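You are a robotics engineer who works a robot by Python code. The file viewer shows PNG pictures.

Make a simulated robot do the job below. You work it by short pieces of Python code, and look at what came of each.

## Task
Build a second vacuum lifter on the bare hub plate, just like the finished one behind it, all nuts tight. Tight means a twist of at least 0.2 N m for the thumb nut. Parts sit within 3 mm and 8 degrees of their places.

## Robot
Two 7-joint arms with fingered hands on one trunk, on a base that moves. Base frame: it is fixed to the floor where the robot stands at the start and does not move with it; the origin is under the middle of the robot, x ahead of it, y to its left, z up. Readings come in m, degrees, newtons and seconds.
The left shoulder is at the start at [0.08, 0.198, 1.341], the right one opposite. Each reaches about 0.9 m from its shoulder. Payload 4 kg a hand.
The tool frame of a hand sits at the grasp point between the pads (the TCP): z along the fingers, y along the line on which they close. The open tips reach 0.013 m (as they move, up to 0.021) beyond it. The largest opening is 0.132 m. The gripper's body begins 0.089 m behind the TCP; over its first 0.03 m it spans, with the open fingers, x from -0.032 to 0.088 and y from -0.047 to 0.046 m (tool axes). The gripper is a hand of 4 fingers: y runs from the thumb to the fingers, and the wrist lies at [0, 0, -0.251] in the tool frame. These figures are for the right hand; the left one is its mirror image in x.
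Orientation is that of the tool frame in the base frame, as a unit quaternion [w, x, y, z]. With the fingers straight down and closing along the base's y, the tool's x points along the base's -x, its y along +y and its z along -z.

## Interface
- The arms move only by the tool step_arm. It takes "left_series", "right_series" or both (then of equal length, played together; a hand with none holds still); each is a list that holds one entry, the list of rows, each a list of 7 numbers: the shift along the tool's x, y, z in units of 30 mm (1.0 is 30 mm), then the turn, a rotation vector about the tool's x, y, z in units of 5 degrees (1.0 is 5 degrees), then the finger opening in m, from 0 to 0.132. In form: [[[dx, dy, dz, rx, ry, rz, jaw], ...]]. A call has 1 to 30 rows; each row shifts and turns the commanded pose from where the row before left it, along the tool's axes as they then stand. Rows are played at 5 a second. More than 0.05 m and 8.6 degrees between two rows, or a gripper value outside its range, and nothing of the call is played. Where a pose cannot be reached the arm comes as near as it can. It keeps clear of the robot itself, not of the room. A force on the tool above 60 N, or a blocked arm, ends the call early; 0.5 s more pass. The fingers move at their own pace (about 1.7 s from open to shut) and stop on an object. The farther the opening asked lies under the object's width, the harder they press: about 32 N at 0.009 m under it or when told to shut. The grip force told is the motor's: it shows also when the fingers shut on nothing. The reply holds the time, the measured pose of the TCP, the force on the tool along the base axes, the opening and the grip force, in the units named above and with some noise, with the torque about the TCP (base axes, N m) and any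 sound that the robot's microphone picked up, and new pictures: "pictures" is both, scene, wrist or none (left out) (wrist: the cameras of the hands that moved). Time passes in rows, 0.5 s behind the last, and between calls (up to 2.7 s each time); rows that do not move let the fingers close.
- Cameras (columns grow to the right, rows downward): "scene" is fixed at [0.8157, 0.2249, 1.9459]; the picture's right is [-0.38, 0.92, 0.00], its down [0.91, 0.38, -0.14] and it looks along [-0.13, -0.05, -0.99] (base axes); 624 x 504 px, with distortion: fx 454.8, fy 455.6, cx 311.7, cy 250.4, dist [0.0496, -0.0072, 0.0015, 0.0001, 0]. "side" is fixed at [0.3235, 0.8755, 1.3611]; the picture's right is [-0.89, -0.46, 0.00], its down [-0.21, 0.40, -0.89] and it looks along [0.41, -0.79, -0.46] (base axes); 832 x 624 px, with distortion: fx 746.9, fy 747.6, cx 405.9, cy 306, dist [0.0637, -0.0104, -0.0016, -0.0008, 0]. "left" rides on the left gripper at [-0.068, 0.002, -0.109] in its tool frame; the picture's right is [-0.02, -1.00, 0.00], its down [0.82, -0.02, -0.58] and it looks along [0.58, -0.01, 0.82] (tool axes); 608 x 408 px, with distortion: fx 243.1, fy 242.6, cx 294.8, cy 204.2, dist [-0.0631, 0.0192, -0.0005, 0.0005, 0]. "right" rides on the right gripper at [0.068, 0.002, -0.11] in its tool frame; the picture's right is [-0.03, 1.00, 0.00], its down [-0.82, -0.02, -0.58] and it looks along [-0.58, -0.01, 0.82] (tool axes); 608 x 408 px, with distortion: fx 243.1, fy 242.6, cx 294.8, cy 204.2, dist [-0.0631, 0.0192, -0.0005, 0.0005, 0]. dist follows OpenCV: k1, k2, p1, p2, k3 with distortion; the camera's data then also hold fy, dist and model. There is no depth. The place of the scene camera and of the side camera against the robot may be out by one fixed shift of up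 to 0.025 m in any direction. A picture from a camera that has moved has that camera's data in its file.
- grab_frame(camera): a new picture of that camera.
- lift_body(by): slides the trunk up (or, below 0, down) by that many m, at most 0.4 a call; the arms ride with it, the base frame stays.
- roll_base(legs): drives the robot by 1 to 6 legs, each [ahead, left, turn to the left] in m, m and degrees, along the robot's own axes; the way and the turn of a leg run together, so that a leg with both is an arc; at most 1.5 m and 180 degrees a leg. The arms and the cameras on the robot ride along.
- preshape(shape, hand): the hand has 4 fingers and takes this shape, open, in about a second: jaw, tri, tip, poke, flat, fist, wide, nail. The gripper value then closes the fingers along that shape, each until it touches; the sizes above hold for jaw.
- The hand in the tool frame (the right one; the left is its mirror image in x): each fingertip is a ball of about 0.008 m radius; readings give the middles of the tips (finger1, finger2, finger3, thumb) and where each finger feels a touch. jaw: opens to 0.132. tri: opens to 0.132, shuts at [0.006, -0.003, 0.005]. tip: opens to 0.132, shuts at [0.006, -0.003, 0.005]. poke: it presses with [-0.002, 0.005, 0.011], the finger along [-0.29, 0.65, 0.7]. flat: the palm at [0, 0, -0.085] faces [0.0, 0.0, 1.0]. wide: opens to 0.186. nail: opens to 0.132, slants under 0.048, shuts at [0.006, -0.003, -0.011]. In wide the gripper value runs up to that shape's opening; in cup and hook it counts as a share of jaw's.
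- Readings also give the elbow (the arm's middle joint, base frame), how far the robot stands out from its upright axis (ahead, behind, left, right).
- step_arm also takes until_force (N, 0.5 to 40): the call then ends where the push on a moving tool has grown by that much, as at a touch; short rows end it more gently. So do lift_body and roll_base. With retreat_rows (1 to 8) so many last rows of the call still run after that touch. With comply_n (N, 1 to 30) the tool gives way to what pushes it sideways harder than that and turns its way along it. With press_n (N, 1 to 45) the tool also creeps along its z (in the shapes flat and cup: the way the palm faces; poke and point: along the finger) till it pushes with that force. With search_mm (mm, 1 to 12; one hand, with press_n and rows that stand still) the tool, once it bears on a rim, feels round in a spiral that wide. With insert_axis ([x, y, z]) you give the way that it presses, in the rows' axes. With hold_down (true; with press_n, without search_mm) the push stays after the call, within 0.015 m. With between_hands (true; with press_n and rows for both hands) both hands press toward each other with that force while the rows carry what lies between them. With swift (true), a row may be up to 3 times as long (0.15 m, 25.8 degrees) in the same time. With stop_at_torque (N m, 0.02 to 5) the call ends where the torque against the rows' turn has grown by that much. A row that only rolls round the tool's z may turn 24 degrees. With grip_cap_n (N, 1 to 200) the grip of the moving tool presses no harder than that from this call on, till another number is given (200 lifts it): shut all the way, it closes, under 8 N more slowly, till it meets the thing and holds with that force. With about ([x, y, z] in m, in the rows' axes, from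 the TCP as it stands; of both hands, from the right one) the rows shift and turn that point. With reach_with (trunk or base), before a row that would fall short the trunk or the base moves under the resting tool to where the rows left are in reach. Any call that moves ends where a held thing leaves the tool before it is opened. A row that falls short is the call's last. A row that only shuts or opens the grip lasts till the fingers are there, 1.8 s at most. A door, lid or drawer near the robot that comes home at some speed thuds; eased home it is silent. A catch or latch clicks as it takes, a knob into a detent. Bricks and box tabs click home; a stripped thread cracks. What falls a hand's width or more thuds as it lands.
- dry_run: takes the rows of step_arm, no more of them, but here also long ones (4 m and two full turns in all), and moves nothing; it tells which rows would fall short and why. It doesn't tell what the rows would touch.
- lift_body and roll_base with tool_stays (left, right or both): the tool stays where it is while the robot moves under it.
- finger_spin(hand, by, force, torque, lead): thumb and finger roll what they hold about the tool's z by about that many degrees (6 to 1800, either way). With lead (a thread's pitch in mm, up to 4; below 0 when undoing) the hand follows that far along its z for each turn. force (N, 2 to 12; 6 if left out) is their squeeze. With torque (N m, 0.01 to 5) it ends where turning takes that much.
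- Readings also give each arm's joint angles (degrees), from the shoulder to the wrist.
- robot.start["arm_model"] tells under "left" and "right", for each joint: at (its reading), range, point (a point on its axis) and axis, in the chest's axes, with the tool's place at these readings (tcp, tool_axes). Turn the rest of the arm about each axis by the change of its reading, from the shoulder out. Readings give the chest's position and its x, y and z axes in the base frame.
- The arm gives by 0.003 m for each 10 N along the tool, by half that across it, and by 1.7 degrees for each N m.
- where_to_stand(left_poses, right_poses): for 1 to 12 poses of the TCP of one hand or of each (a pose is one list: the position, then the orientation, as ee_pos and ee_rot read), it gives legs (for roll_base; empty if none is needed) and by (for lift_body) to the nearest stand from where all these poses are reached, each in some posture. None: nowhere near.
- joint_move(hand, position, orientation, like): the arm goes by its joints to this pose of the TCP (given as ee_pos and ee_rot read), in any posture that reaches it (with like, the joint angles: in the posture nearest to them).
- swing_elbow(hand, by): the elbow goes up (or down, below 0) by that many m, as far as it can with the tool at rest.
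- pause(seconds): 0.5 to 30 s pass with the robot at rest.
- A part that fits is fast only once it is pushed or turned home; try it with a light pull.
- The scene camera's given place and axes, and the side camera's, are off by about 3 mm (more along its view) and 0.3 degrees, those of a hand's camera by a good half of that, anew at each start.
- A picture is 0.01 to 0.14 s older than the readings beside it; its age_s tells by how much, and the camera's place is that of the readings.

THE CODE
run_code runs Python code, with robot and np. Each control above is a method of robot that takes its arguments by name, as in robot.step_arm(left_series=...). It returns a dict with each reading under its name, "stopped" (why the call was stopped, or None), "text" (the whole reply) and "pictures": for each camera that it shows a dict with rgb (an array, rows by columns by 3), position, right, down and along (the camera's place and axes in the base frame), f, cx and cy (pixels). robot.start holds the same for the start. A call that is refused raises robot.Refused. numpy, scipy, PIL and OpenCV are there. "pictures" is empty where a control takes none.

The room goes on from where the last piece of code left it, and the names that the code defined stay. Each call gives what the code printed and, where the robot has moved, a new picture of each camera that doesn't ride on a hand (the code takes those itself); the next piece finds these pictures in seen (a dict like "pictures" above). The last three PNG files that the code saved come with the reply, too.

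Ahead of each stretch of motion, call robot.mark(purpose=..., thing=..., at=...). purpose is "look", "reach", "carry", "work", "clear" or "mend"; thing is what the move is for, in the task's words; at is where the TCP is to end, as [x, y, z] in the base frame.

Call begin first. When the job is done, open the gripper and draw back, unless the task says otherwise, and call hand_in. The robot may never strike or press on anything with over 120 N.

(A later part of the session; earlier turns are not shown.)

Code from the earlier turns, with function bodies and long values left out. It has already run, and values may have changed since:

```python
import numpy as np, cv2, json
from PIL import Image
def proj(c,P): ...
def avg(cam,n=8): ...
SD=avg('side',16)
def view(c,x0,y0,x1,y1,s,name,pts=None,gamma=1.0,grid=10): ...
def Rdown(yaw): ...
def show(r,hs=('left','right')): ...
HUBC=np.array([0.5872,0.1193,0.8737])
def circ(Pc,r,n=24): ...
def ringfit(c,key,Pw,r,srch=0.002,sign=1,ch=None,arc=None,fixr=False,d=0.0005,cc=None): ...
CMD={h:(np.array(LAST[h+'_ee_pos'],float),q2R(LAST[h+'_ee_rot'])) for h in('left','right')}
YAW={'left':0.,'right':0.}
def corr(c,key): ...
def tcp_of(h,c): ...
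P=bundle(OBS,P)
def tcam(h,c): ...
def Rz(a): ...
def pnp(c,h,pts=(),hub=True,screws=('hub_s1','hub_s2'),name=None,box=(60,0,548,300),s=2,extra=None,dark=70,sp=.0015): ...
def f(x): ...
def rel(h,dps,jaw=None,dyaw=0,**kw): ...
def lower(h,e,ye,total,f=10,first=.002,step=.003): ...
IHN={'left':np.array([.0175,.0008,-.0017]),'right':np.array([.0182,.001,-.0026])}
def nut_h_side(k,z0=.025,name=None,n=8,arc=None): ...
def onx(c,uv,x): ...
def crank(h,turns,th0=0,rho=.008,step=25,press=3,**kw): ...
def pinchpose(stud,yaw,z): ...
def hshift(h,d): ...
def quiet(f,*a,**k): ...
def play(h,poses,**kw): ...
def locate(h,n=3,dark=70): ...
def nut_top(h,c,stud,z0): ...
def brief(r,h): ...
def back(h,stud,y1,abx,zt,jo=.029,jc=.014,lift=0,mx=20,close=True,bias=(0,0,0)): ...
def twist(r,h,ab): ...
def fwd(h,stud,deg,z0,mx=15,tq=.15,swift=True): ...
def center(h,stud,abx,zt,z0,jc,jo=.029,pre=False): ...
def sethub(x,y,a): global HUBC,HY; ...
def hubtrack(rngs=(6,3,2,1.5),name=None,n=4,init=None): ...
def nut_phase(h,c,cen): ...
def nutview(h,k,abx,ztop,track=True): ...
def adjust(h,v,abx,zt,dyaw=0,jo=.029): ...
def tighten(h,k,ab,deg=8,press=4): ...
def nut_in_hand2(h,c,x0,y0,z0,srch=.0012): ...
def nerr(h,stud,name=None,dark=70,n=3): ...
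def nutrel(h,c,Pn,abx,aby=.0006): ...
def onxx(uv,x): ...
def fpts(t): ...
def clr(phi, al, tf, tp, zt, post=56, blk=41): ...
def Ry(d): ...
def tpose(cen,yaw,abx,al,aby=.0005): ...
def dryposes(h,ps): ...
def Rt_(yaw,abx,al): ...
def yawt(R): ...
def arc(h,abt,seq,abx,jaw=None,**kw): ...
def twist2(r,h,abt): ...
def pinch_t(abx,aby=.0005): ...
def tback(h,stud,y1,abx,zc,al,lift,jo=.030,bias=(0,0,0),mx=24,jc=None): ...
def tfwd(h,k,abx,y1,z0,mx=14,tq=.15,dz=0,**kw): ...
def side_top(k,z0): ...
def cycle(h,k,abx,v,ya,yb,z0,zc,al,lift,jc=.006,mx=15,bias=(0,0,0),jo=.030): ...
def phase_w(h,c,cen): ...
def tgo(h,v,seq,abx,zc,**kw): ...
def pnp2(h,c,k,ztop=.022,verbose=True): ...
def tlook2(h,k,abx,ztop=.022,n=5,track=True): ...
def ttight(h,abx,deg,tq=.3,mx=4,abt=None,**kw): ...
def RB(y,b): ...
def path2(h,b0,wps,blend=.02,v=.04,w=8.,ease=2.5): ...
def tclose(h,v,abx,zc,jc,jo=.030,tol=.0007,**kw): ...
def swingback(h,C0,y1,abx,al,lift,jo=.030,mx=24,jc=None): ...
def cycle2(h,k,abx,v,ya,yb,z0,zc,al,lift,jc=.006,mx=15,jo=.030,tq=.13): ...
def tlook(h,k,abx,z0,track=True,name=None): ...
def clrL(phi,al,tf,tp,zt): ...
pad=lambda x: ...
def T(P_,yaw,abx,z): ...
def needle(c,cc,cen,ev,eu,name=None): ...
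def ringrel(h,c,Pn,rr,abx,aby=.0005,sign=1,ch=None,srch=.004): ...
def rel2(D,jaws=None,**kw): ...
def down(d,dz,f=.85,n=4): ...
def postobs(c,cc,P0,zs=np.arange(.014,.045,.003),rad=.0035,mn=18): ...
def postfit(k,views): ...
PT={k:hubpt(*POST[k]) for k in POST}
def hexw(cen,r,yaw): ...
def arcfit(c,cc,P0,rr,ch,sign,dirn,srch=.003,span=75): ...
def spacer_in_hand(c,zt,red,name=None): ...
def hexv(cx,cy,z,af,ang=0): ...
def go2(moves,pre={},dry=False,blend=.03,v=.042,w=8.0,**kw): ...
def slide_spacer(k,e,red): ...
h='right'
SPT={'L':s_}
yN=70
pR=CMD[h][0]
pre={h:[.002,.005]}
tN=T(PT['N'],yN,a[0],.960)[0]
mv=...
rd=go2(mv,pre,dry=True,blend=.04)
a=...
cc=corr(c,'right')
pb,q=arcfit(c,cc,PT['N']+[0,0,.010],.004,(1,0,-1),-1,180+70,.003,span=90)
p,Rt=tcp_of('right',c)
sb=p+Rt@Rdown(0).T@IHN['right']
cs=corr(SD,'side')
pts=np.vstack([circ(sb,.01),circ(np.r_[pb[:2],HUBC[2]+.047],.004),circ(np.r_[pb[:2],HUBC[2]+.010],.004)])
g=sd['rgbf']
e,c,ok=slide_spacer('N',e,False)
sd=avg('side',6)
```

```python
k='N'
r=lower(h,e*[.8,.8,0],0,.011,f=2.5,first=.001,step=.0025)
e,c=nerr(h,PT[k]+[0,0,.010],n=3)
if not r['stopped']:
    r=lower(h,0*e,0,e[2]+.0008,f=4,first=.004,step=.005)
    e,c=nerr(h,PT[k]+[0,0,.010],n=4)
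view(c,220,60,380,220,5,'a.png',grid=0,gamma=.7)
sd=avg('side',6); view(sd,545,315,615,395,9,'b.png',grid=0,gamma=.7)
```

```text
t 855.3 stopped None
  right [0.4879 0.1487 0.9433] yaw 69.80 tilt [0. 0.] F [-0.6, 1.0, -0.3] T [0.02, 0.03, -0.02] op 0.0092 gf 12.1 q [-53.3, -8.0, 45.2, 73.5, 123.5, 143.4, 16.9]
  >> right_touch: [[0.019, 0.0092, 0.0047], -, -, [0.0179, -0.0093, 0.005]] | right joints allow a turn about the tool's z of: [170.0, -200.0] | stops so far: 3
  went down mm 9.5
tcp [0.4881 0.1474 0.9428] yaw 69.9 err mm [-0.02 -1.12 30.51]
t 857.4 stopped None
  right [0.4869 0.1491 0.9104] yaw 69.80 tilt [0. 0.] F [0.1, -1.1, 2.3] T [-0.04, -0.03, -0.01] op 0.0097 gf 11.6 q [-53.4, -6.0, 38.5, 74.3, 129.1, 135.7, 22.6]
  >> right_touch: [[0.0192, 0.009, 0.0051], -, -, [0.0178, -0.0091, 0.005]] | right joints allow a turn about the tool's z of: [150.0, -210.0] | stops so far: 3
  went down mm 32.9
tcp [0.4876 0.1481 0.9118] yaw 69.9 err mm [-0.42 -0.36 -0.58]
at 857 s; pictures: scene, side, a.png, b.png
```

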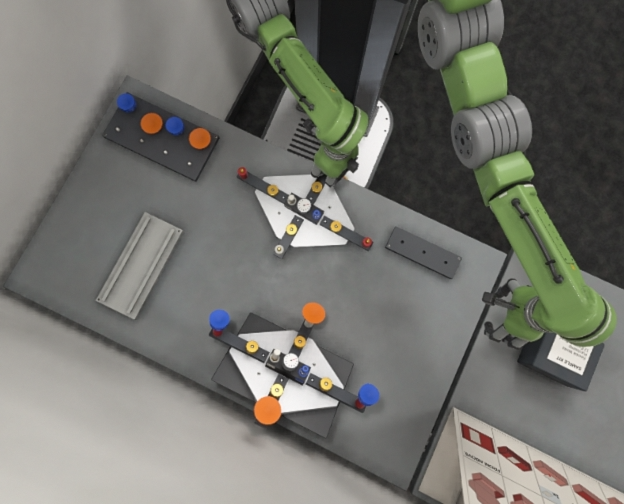

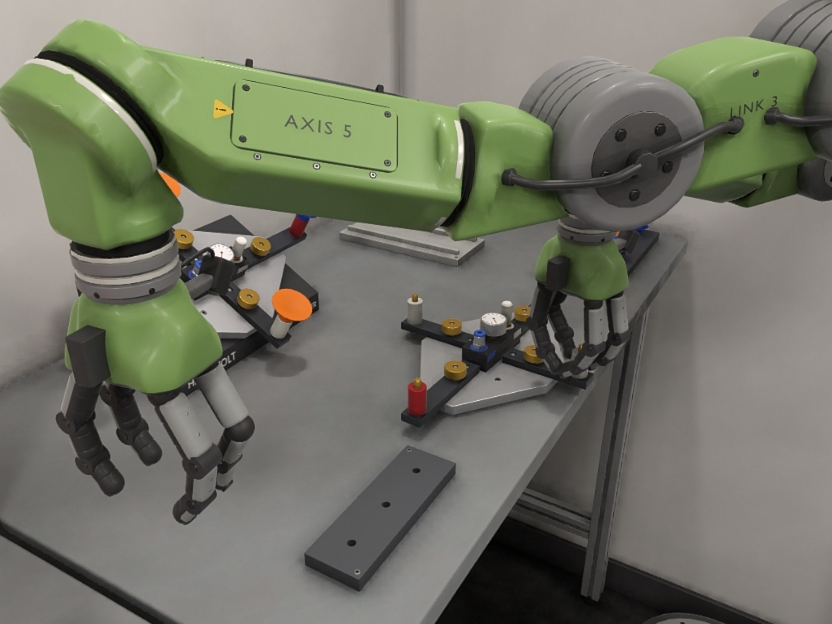

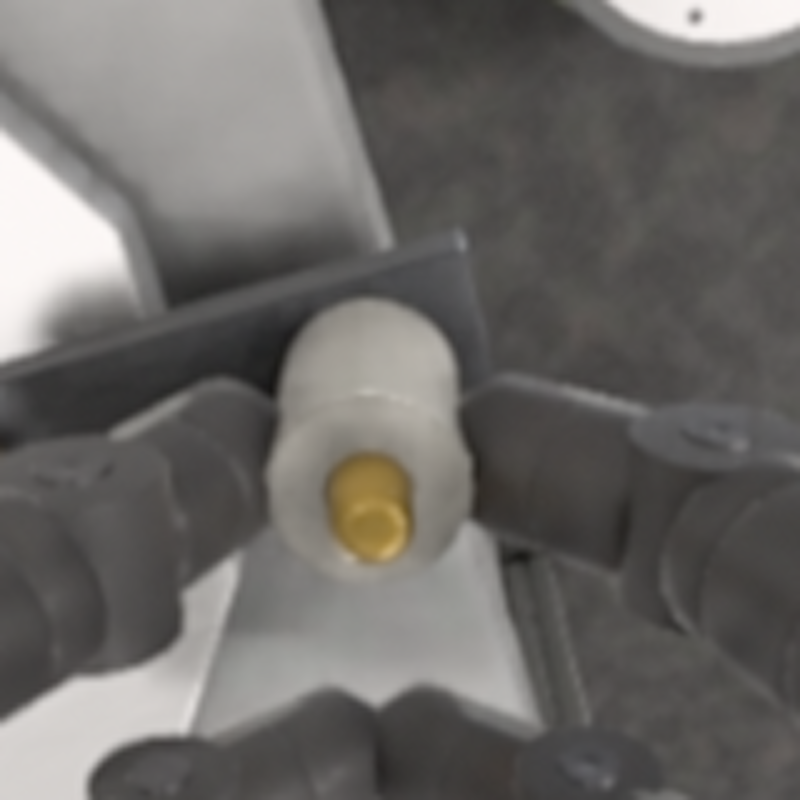

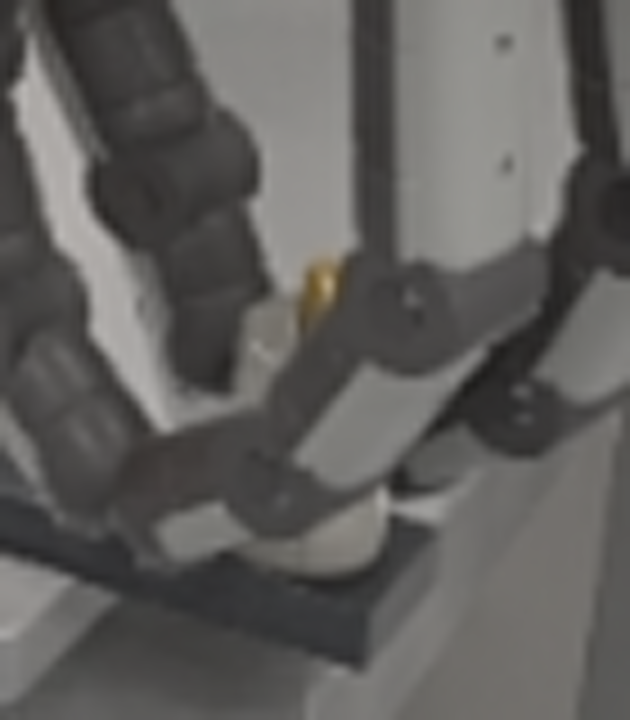

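```python
sd=avg('side',10)
a1=view(SD,575,195,665,290,8,None,grid=0,gamma=.7); a2=view(SD,255,280,325,345,8,None,grid=0,gamma=.7); a3=view(SD,80,265,150,345,8,None,grid=0,gamma=.7); a4=view(SD,125,160,195,235,8,None,grid=0,gamma=.7)
Image.fromarray(a1).save('a.png')
H_=max(x.shape[0] for x in (a2,a3,a4)); Image.fromarray(np.hstack([np.pad(x,((0,H_-x.shape[0]),(0,0),(0,0))) for x in (a2,a3,a4)])).save('b.png')
```

```text
at 857 s; pictures: a.png, b.png
```

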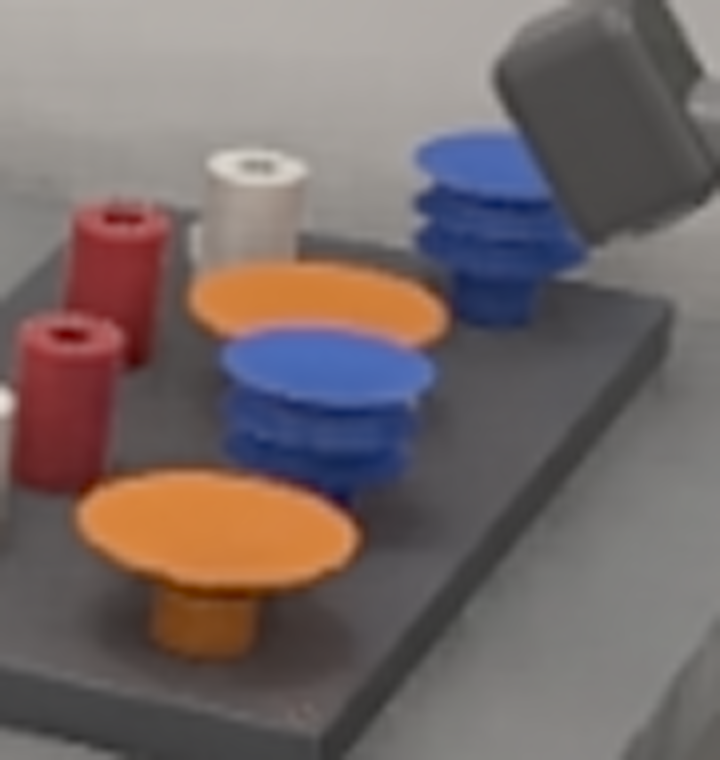

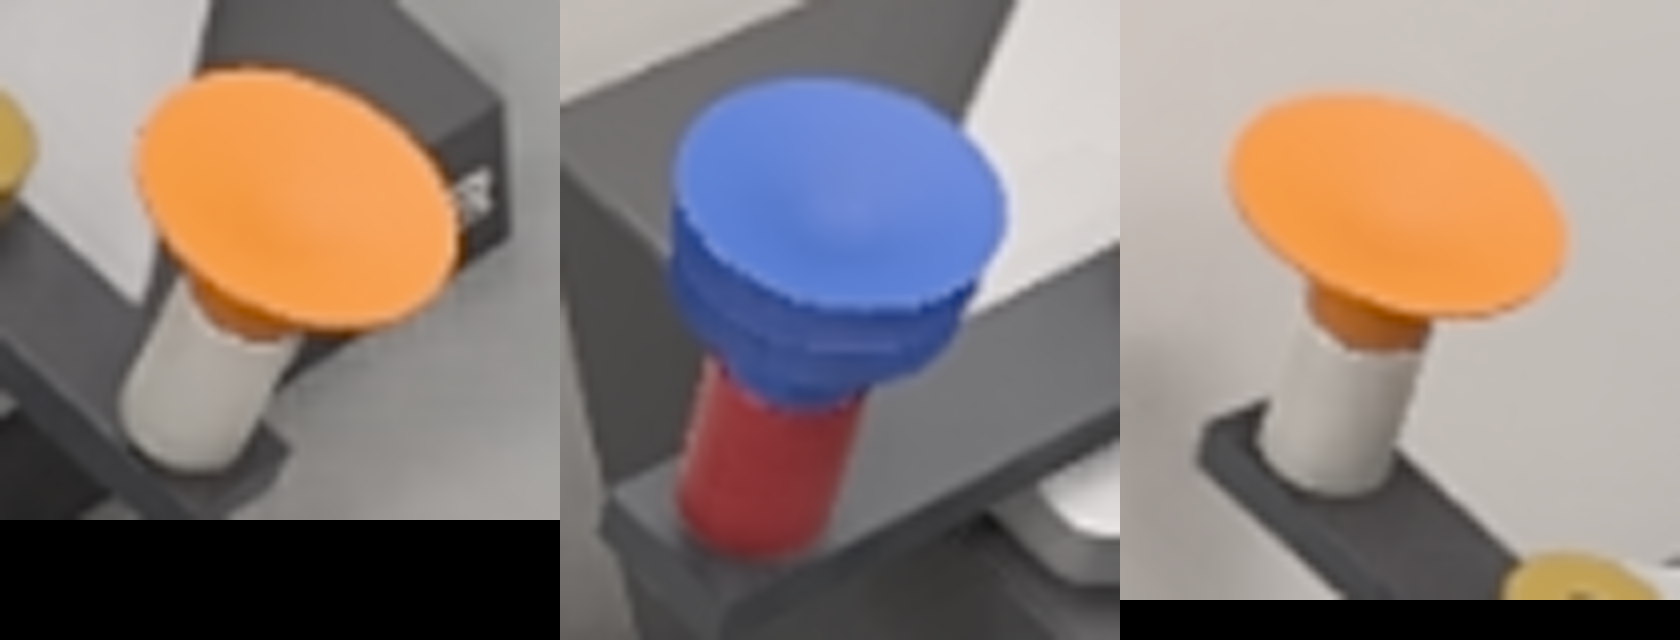

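```python
robot.mark(purpose='clear',thing='second white spacer',at=[0.487,0.149,0.95])
h='right'
r=rel(h,[[0,0,.0004],[0,0,0],[0,0,0]],jaw=.029)
c=avg(h,3); quiet(pnp,c,h); s_,r_,q=ringfit(c,'right',PT['N']+[0,0,.040],.010,.002,sign=-1,fixr=True); print('spacer top',np.round((s_-PT['N'])*1000,2),r_,q); SPT['N']=s_
robot.mark(purpose='reach',thing='first orange cup',at=[0.5335,-0.174,0.901])
pR=CMD[h][0]; t2=np.r_[P['o1'][:2],.924]+[.001,0,0]
mv={h:[(np.r_[pR[:2],.955],yN,.029),(np.array([.53,-.04,.952]),80,.044),(np.r_[t2[:2]+[0,.015],.945],86,.050),(t2,86,.050)]}
pre={h:[.004,.009]}
rd=go2(mv,pre,dry=True,blend=.025,v=.036)
if 'every row is in reach' in rd['text'] and r['right_opening']>.024:
    r=go2(mv,pre,blend=.025,v=.036)
    c=avg('right',5); d=ringrel('right',c,P['o1'],.024,0,aby=.0005,sign=-1,ch=(1,0,-1))
    view(c,180,60,420,300,4,'c.png',grid=0,gamma=.7); print(r['right_fingertips'])
```

```text
t 858.9 stopped None
  right [0.4866 0.1489 0.9105] yaw 69.80 tilt [0. 0.] F [0.3, -0.1, 0.9] T [-0.04, 0.03, -0.01] op 0.0289 gf 0.1 q [-53.4, -6.2, 38.6, 74.4, 129.1, 135.8, 22.6]
  >> left_mean force: [-0.1, -0.29, 0.31] | right_mean force: [-0.2, 0.25, 0.09] | right joints allow a turn about the tool's z of: [150.0, -210.0] | stops so far: 3
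spacer top [-0.9  -0.65 40.  ] 0.01 2.915907621383667
15 rows: every row is in reach
right fingertips at the last pose, as now bent (base frame): [[0.509, -0.191, 0.917], [0.513, -0.155, 0.917], [0.557, -0.159, 0.917], [0.555, -0.195, 0.917]]
t 862.4 stopped None
  right [ 0.5351 -0.1748  0.9223] yaw 86.03 tilt [ 0.16 -0.01] F [0.3, -1.0, -0.4] T [-0.02, -0.01, -0.03] op 0.049 gf 0.1 q [-0.5, -39.0, 59.0, 86.5, 129.8, 134.9, -45.8]
  >> right joints allow a turn about the tool's z of: [240.0, -140.0] | stops so far: 3
  err mm [ 0.6 -0.7 -1.7] rows 15
right at [ 0.5344 -0.1742  0.8968] from pinch mm [ -0.06   1.1  -24.81] hand [1.1 0.1] r 24.79 q 5.7
[[0.0186, 0.0329, 0.0047], [-0.0181, 0.0313, 0.0057], [-0.0184, -0.0329, 0.0059], [0.0197, -0.0329, 0.0053]]
at 862 s; pictures: scene, side, c.png
```

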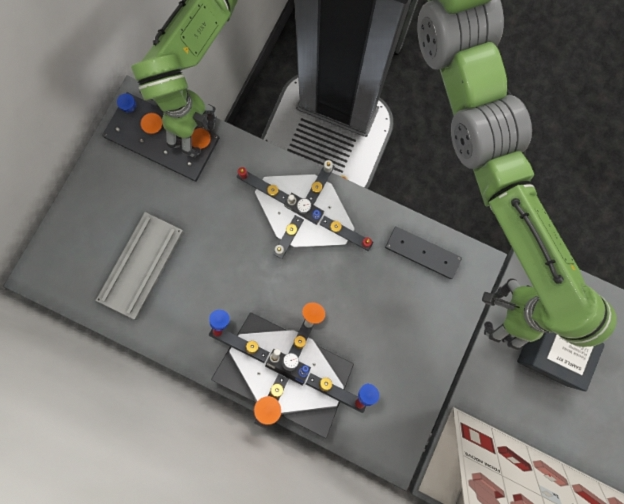

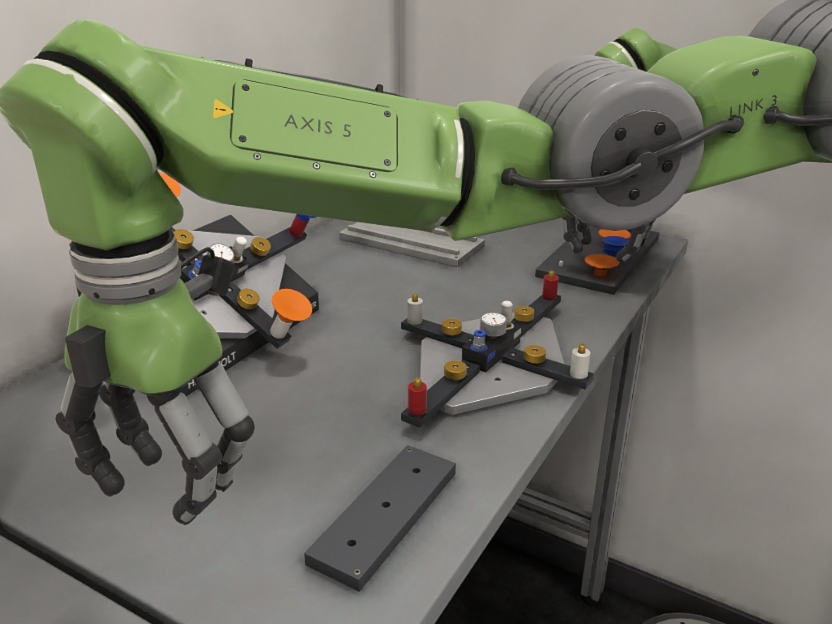

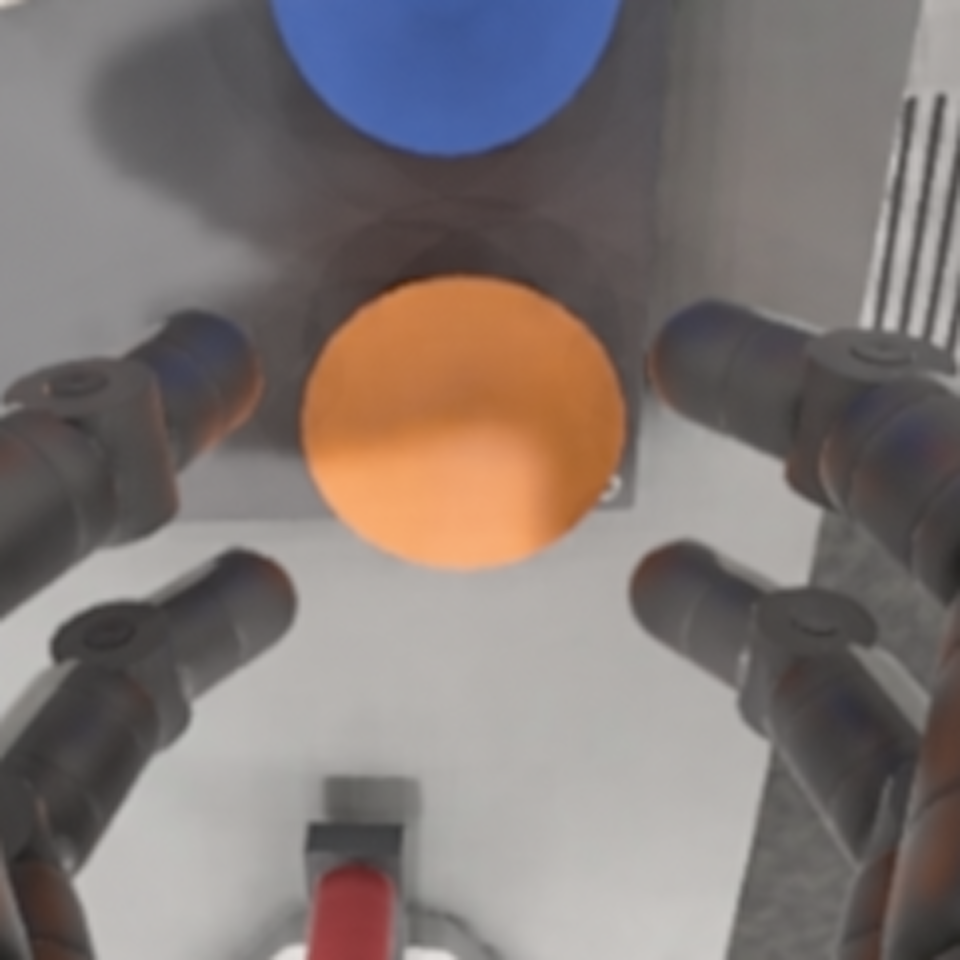

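```python
def cuprim(c,R,z0,blue=False,srch=.004,x0=(0,0),arc=None):
    """rim centre in the hand frame, height from its known radius"""
    tc=tcam('right',c); ch=(-1,0,1) if blue else (1,0,-1); Pc=np.array([x0[0],x0[1],z0]); C=tc['position']
    for i in range(2):
        Pc,r_,q=ringfit(c,'right',Pc,R,srch if i==0 else .0008,sign=-1,ch=ch,cc=tc,arc=arc); raw=(Pc.copy(),r_)
        Pc=C+(Pc-C)*R/r_
    print('rim in hand mm',np.round(Pc*1000,2),'r',round(raw[1]*1000,2),'q %.1f'%q); return Pc
a=cuprim(c,.025,-.025)
dd=Rz(YAW[h])@(a-[0,.0003,0]); print(dd)
r=rel(h,down(dd,a[2]+.0042,f=.75,n=4),until_force=3)
c=avg('right',5); a=cuprim(c,.025,-.004)
view(c,180,60,420,300,4,'c.png',grid=0,gamma=.7)
sd=avg('side',8); view(sd,560,225,650,295,10,'b.png',grid=0,gamma=.7)
```

```text
rim in hand mm [  1.58   0.6  -25.88] r 25.01 q 5.7
[-0.0002  0.0016 -0.0259]
t 863.8 stopped None
  right [ 0.5337 -0.1738  0.8997] yaw 86.03 tilt [ 0.08 -0.08] F [1.1, 0.1, 0.0] T [-0.04, 0.01, -0.01] op 0.049 gf 0.1 q [-0.8, -37.1, 54.4, 86.3, 133.0, 130.0, -42.2]
  >> right joints allow a turn about the tool's z of: [230.0, -140.0] | stops so far: 3
rim in hand mm [ 1.16 -0.09 -3.43] r 24.99 q 6.0
at 864 s; pictures: scene, side, c.png, b.png
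```

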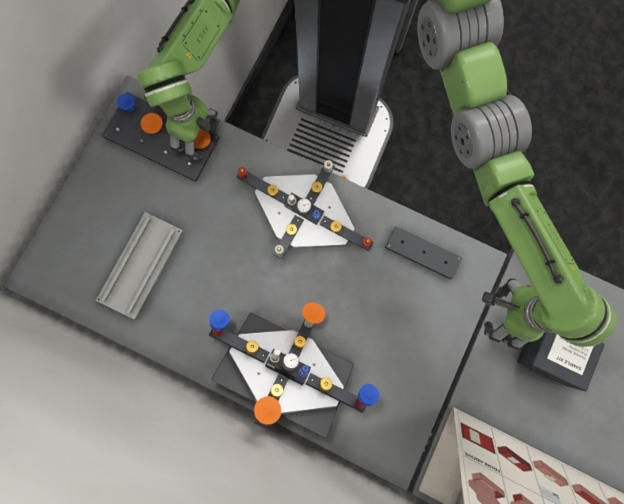

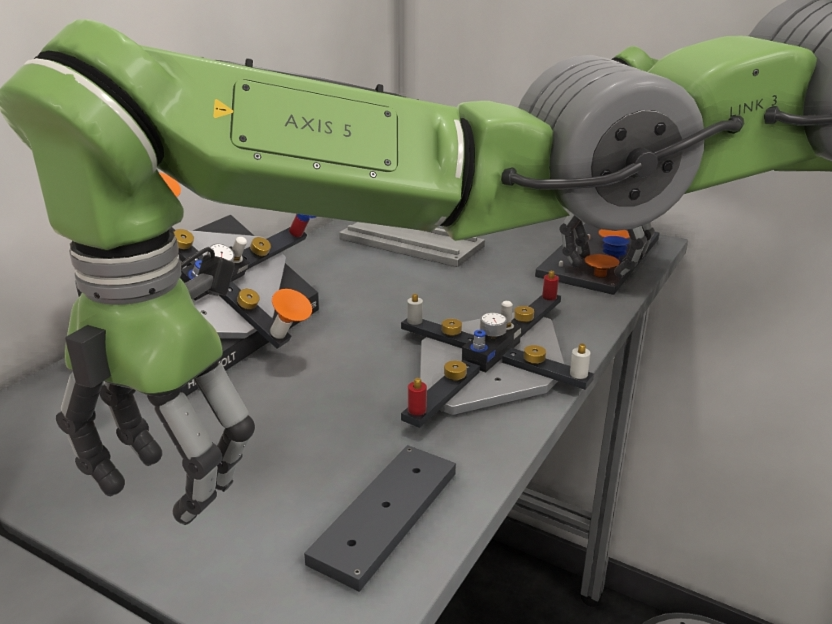

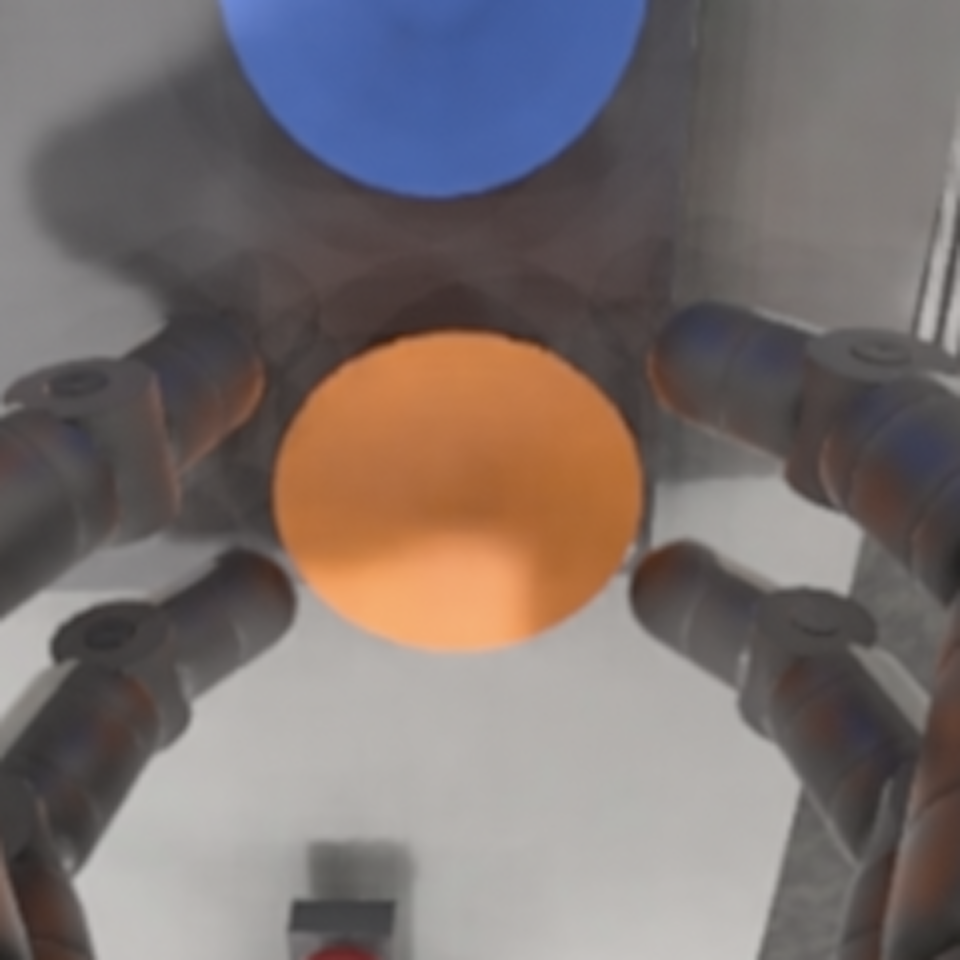

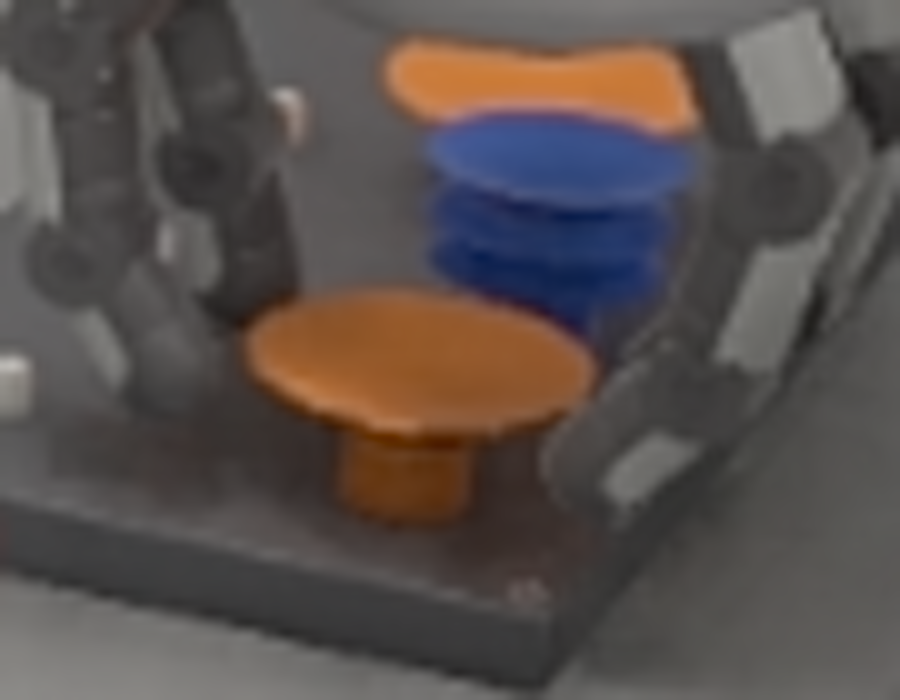

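```python
a_pre=a.copy(); c_pre=c; sd_pre=sd
dd=Rz(YAW[h])@(a-[0,.0003,0])
r=rel(h,[[dd[0]*.45,dd[1]*.45,0],[dd[0]*.2,dd[1]*.2,0]]+[[0,0,0]]*4,jaw=[.048,.045,0,0,0,0])
print(r['right_fingertips'])
c=avg('right',5); a=cuprim(c,.025,-.004)
view(c,180,60,420,300,4,'c.png',grid=0,gamma=.7)
sd=avg('side',8); view(sd,560,225,650,295,10,'b.png',grid=0,gamma=.7)
```

```text
t 866.0 stopped None
  right [ 0.5341 -0.173   0.8991] yaw 86.03 tilt [ 0.08 -0.08] F [0.7, -1.4, -0.4] T [-0.02, 0.01, -0.03] op 0.019 gf 0.1 q [-0.9, -37.0, 54.4, 86.3, 133.0, 130.0, -42.1]
  >> left_mean force: [0.28, 0.12, -0.28] | right_mean force: [0.1, -0.31, 0.03] | right joints allow a turn about the tool's z of: [220.0, -140.0] | stops so far: 3
[[0.0176, 0.0112, 0.0024], [-0.0181, 0.0084, 0.0025], [-0.0172, -0.0107, 0.0024], [0.019, -0.0126, 0.0033]]
rim in hand mm [ 3.19  2.37 14.28] r 25.03 q 4.3
at 866 s; pictures: scene, side, c.png, b.png
```

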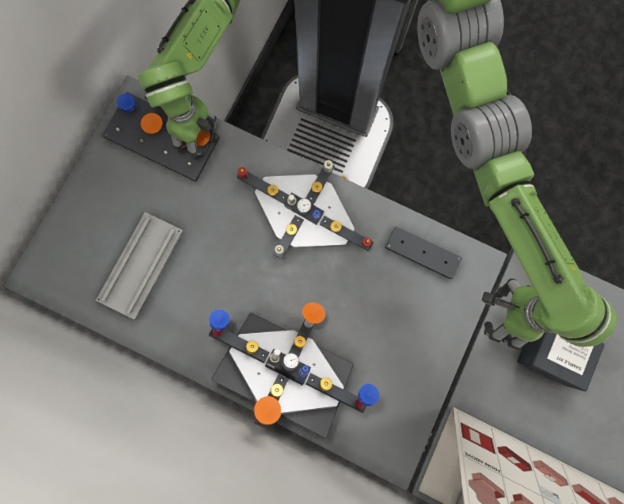

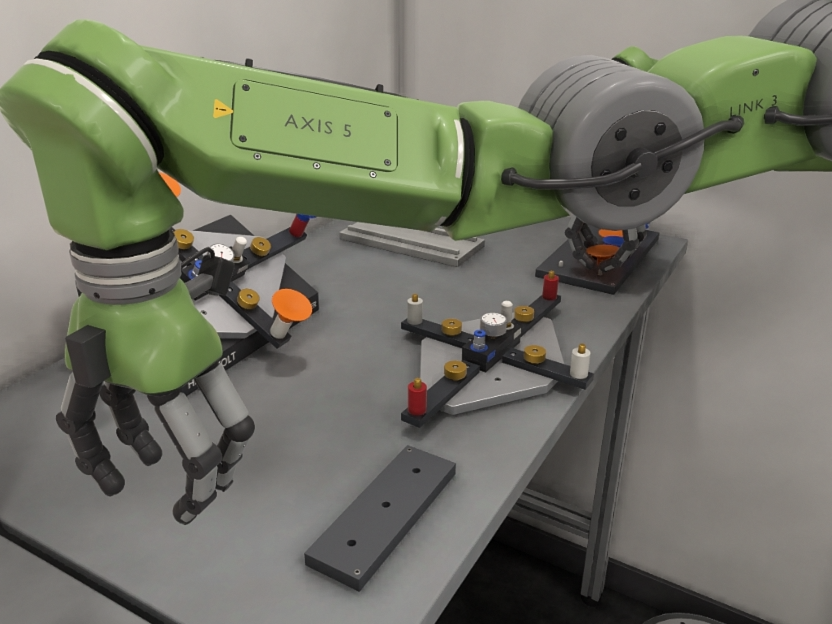

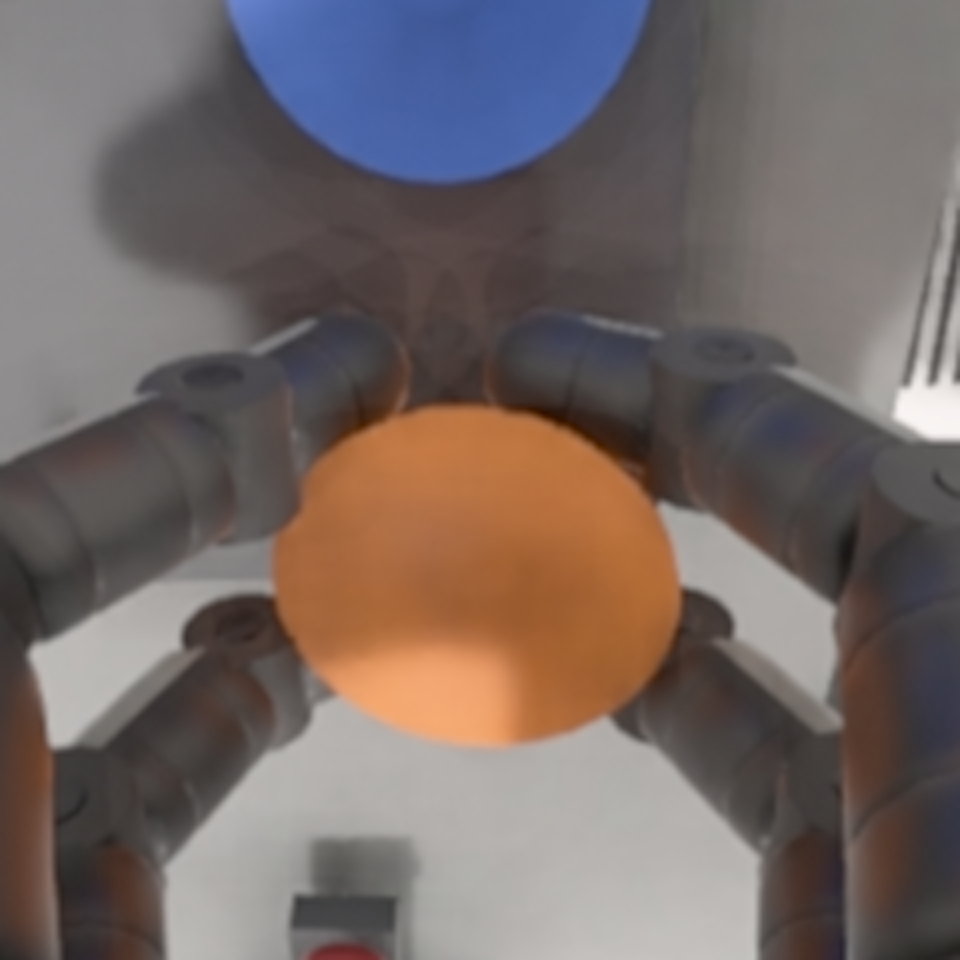

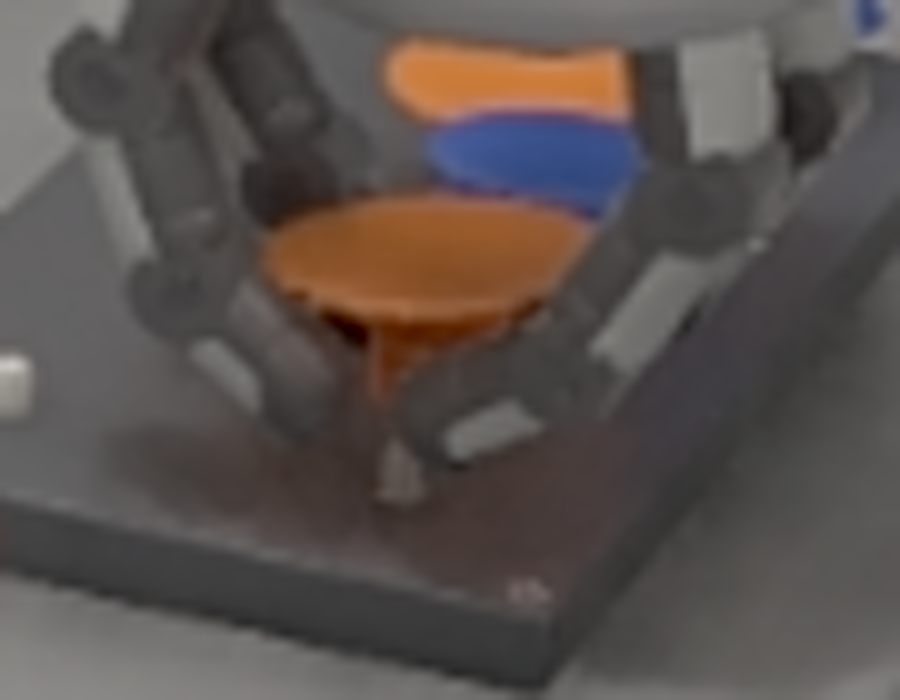

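```python
r=robot.grab_frame(camera='right'); print(r['text'])
c=avg('right',6); a=cuprim(c,.025,.014,x0=(.003,.002))
view(c,180,60,420,300,4,'c.png',grid=0,gamma=.7)
sd=avg('side',12); view(sd,560,225,650,295,12,'b.png',grid=0,gamma=.6)
```

```text
taken
rim in hand mm [ 3.15  2.35 14.26] r 25.01 q 4.3
at 866 s; pictures: c.png, b.png
```

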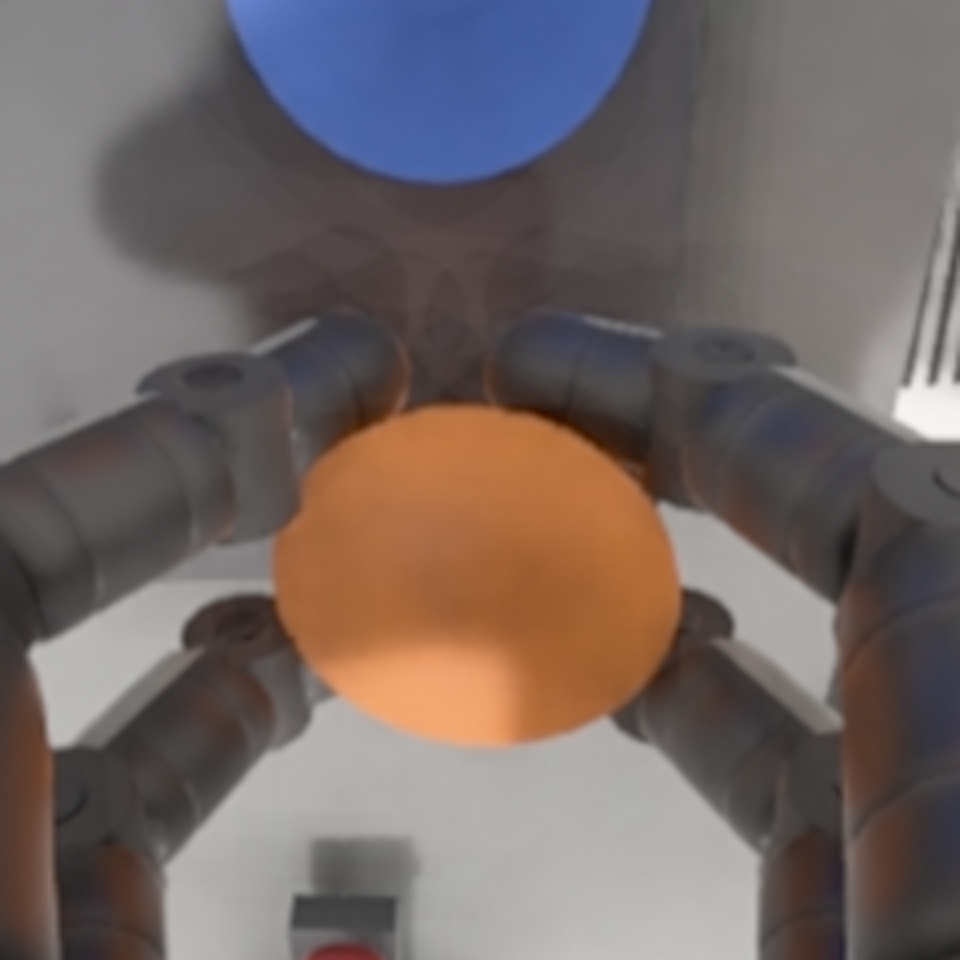

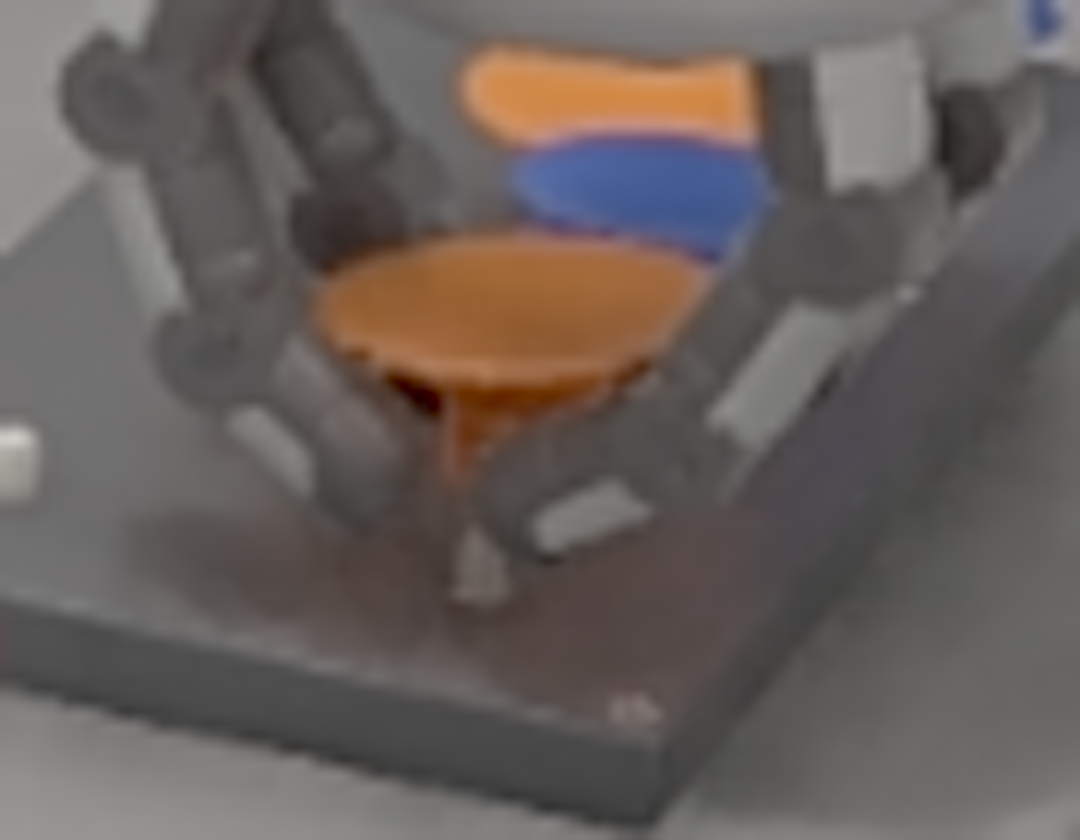

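```python
robot.mark(purpose='mend',thing='first orange cup, scooped up by the fingers',at=[0.534,-0.173,0.899])
r=robot.pause(seconds=.5); show(r,[h]); print(r['right_fingertips'])
c=avg('right',6); a=cuprim(c,.025,.014,x0=(.003,.002))
view(c,180,60,420,300,4,'c.png',grid=0,gamma=.7)
sd=avg('side',12); view(sd,560,225,650,295,12,'b.png',grid=0,gamma=.6)
```

```text
t 866.5 stopped None
  right [ 0.5341 -0.173   0.8992] yaw 86.03 tilt [ 0.08 -0.08] F [0.0, -0.8, -0.5] T [-0.02, -0.01, -0.01] op 0.0124 gf 0.1 q [-0.9, -37.0, 54.4, 86.3, 133.0, 130.0, -42.1]
  >> left_mean force: [0.2, -0.1, 0.1] | right_mean force: [-0.1, 0.2, -0.02] | stops so far: 3
[[0.0186, 0.0118, 0.0052], [-0.0179, 0.0153, 0.0049], [-0.0179, -0.0113, 0.0052], [0.0192, -0.0173, 0.0049]]
rim in hand mm [ 1.68  2.7  12.77] r 24.99 q 3.8
at 867 s; pictures: scene, side, c.png, b.png
```

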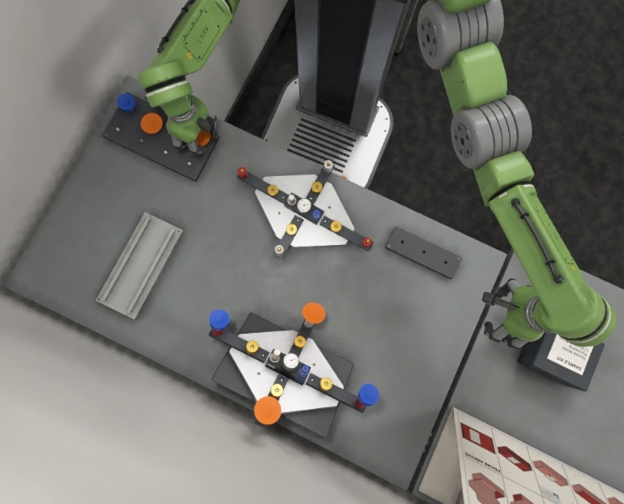

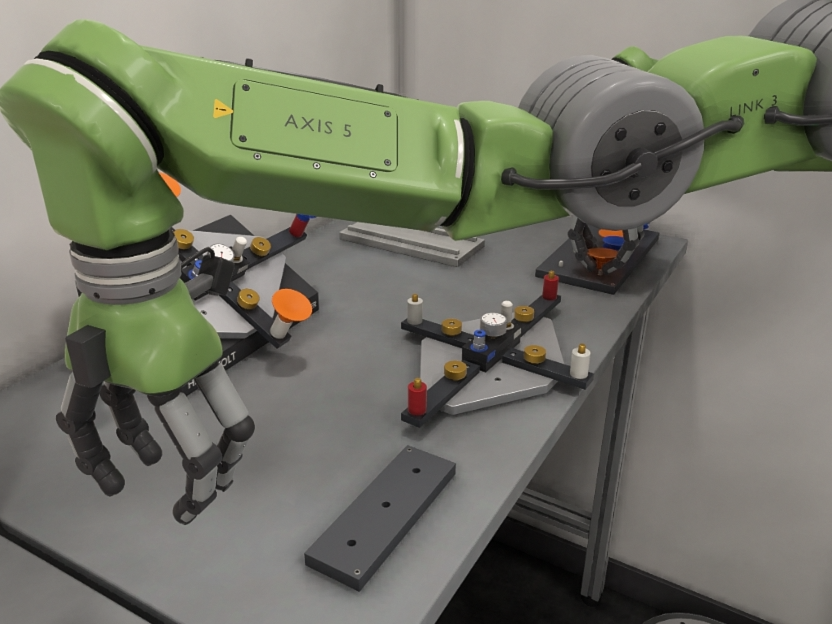

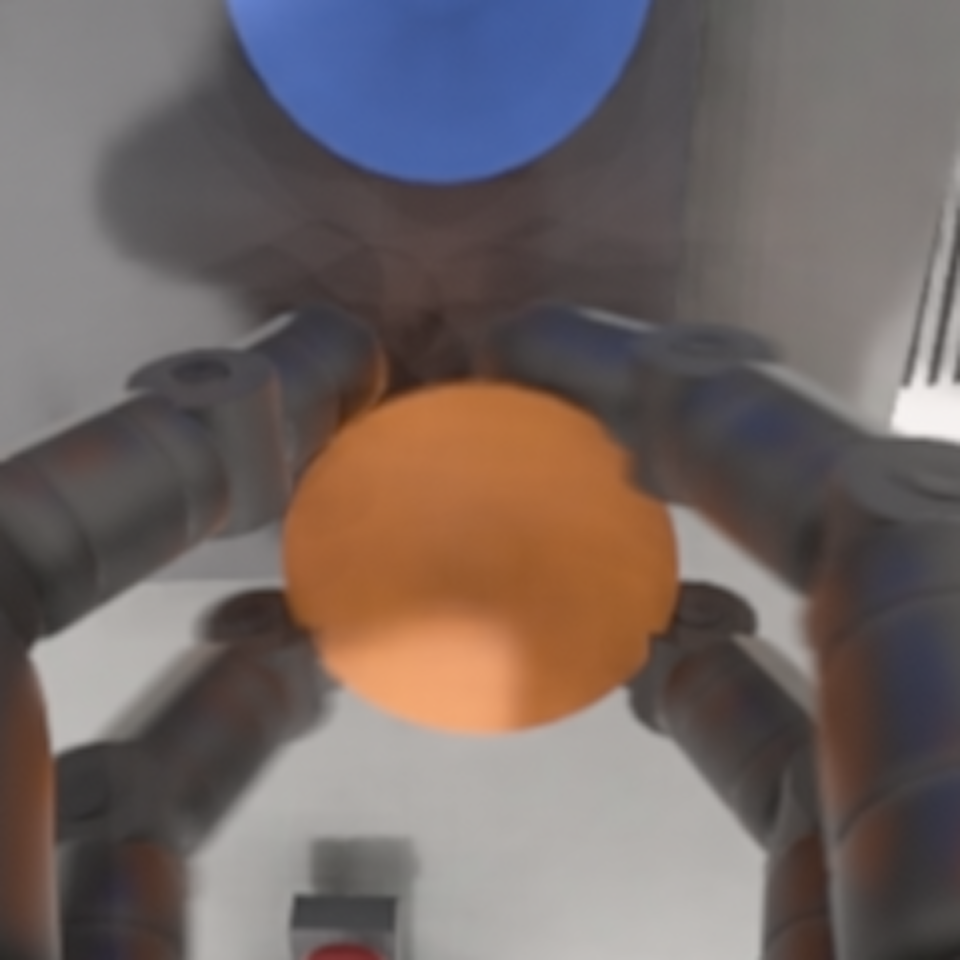

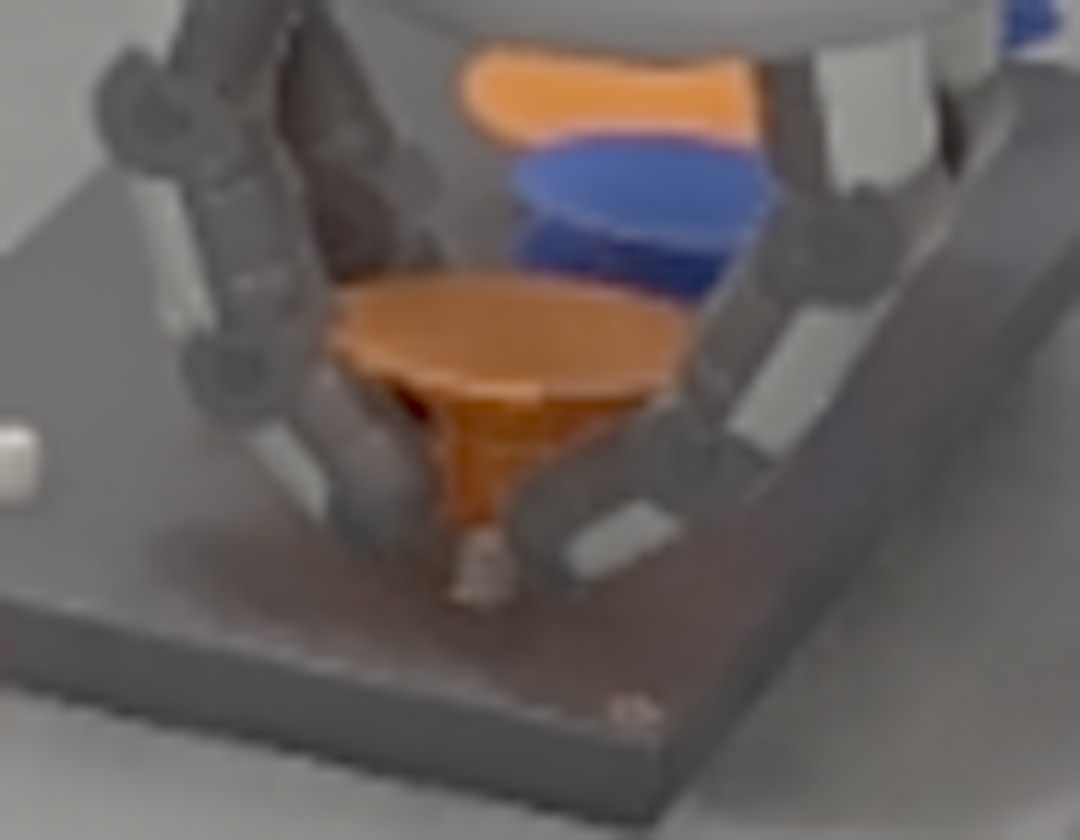

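```python
r=robot.pause(seconds=1.5); show(r,[h]); print(r['right_fingertips'])
c=avg('right',6); a=cuprim(c,.025,.014,x0=(.002,.002))
view(c,180,60,420,300,4,'c.png',grid=0,gamma=.7)
sd=avg('side',12); view(sd,560,225,650,295,12,'b.png',grid=0,gamma=.6)
```

```text
t 868.5 stopped None
  right [ 0.5341 -0.173   0.8992] yaw 86.03 tilt [ 0.08 -0.08] F [-0.2, 0.2, 0.8] T [-0.01, 0.02, -0.03] op 0.0 gf 12.1 q [-0.9, -37.0, 54.4, 86.3, 133.0, 130.0, -42.1]
  >> left_mean force: [0.04, -0.28, 0.05] | right_mean force: [-0.08, 0.34, 0.11] | stops so far: 3
[[0.0186, 0.0036, 0.005], [-0.019, 0.0072, 0.0045], [-0.0182, -0.004, 0.0044], [0.0197, -0.0054, 0.0049]]
rim in hand mm [17.63  6.75 -8.71] r 24.96 q 2.1
at 868 s; pictures: scene, side, c.png, b.png
```

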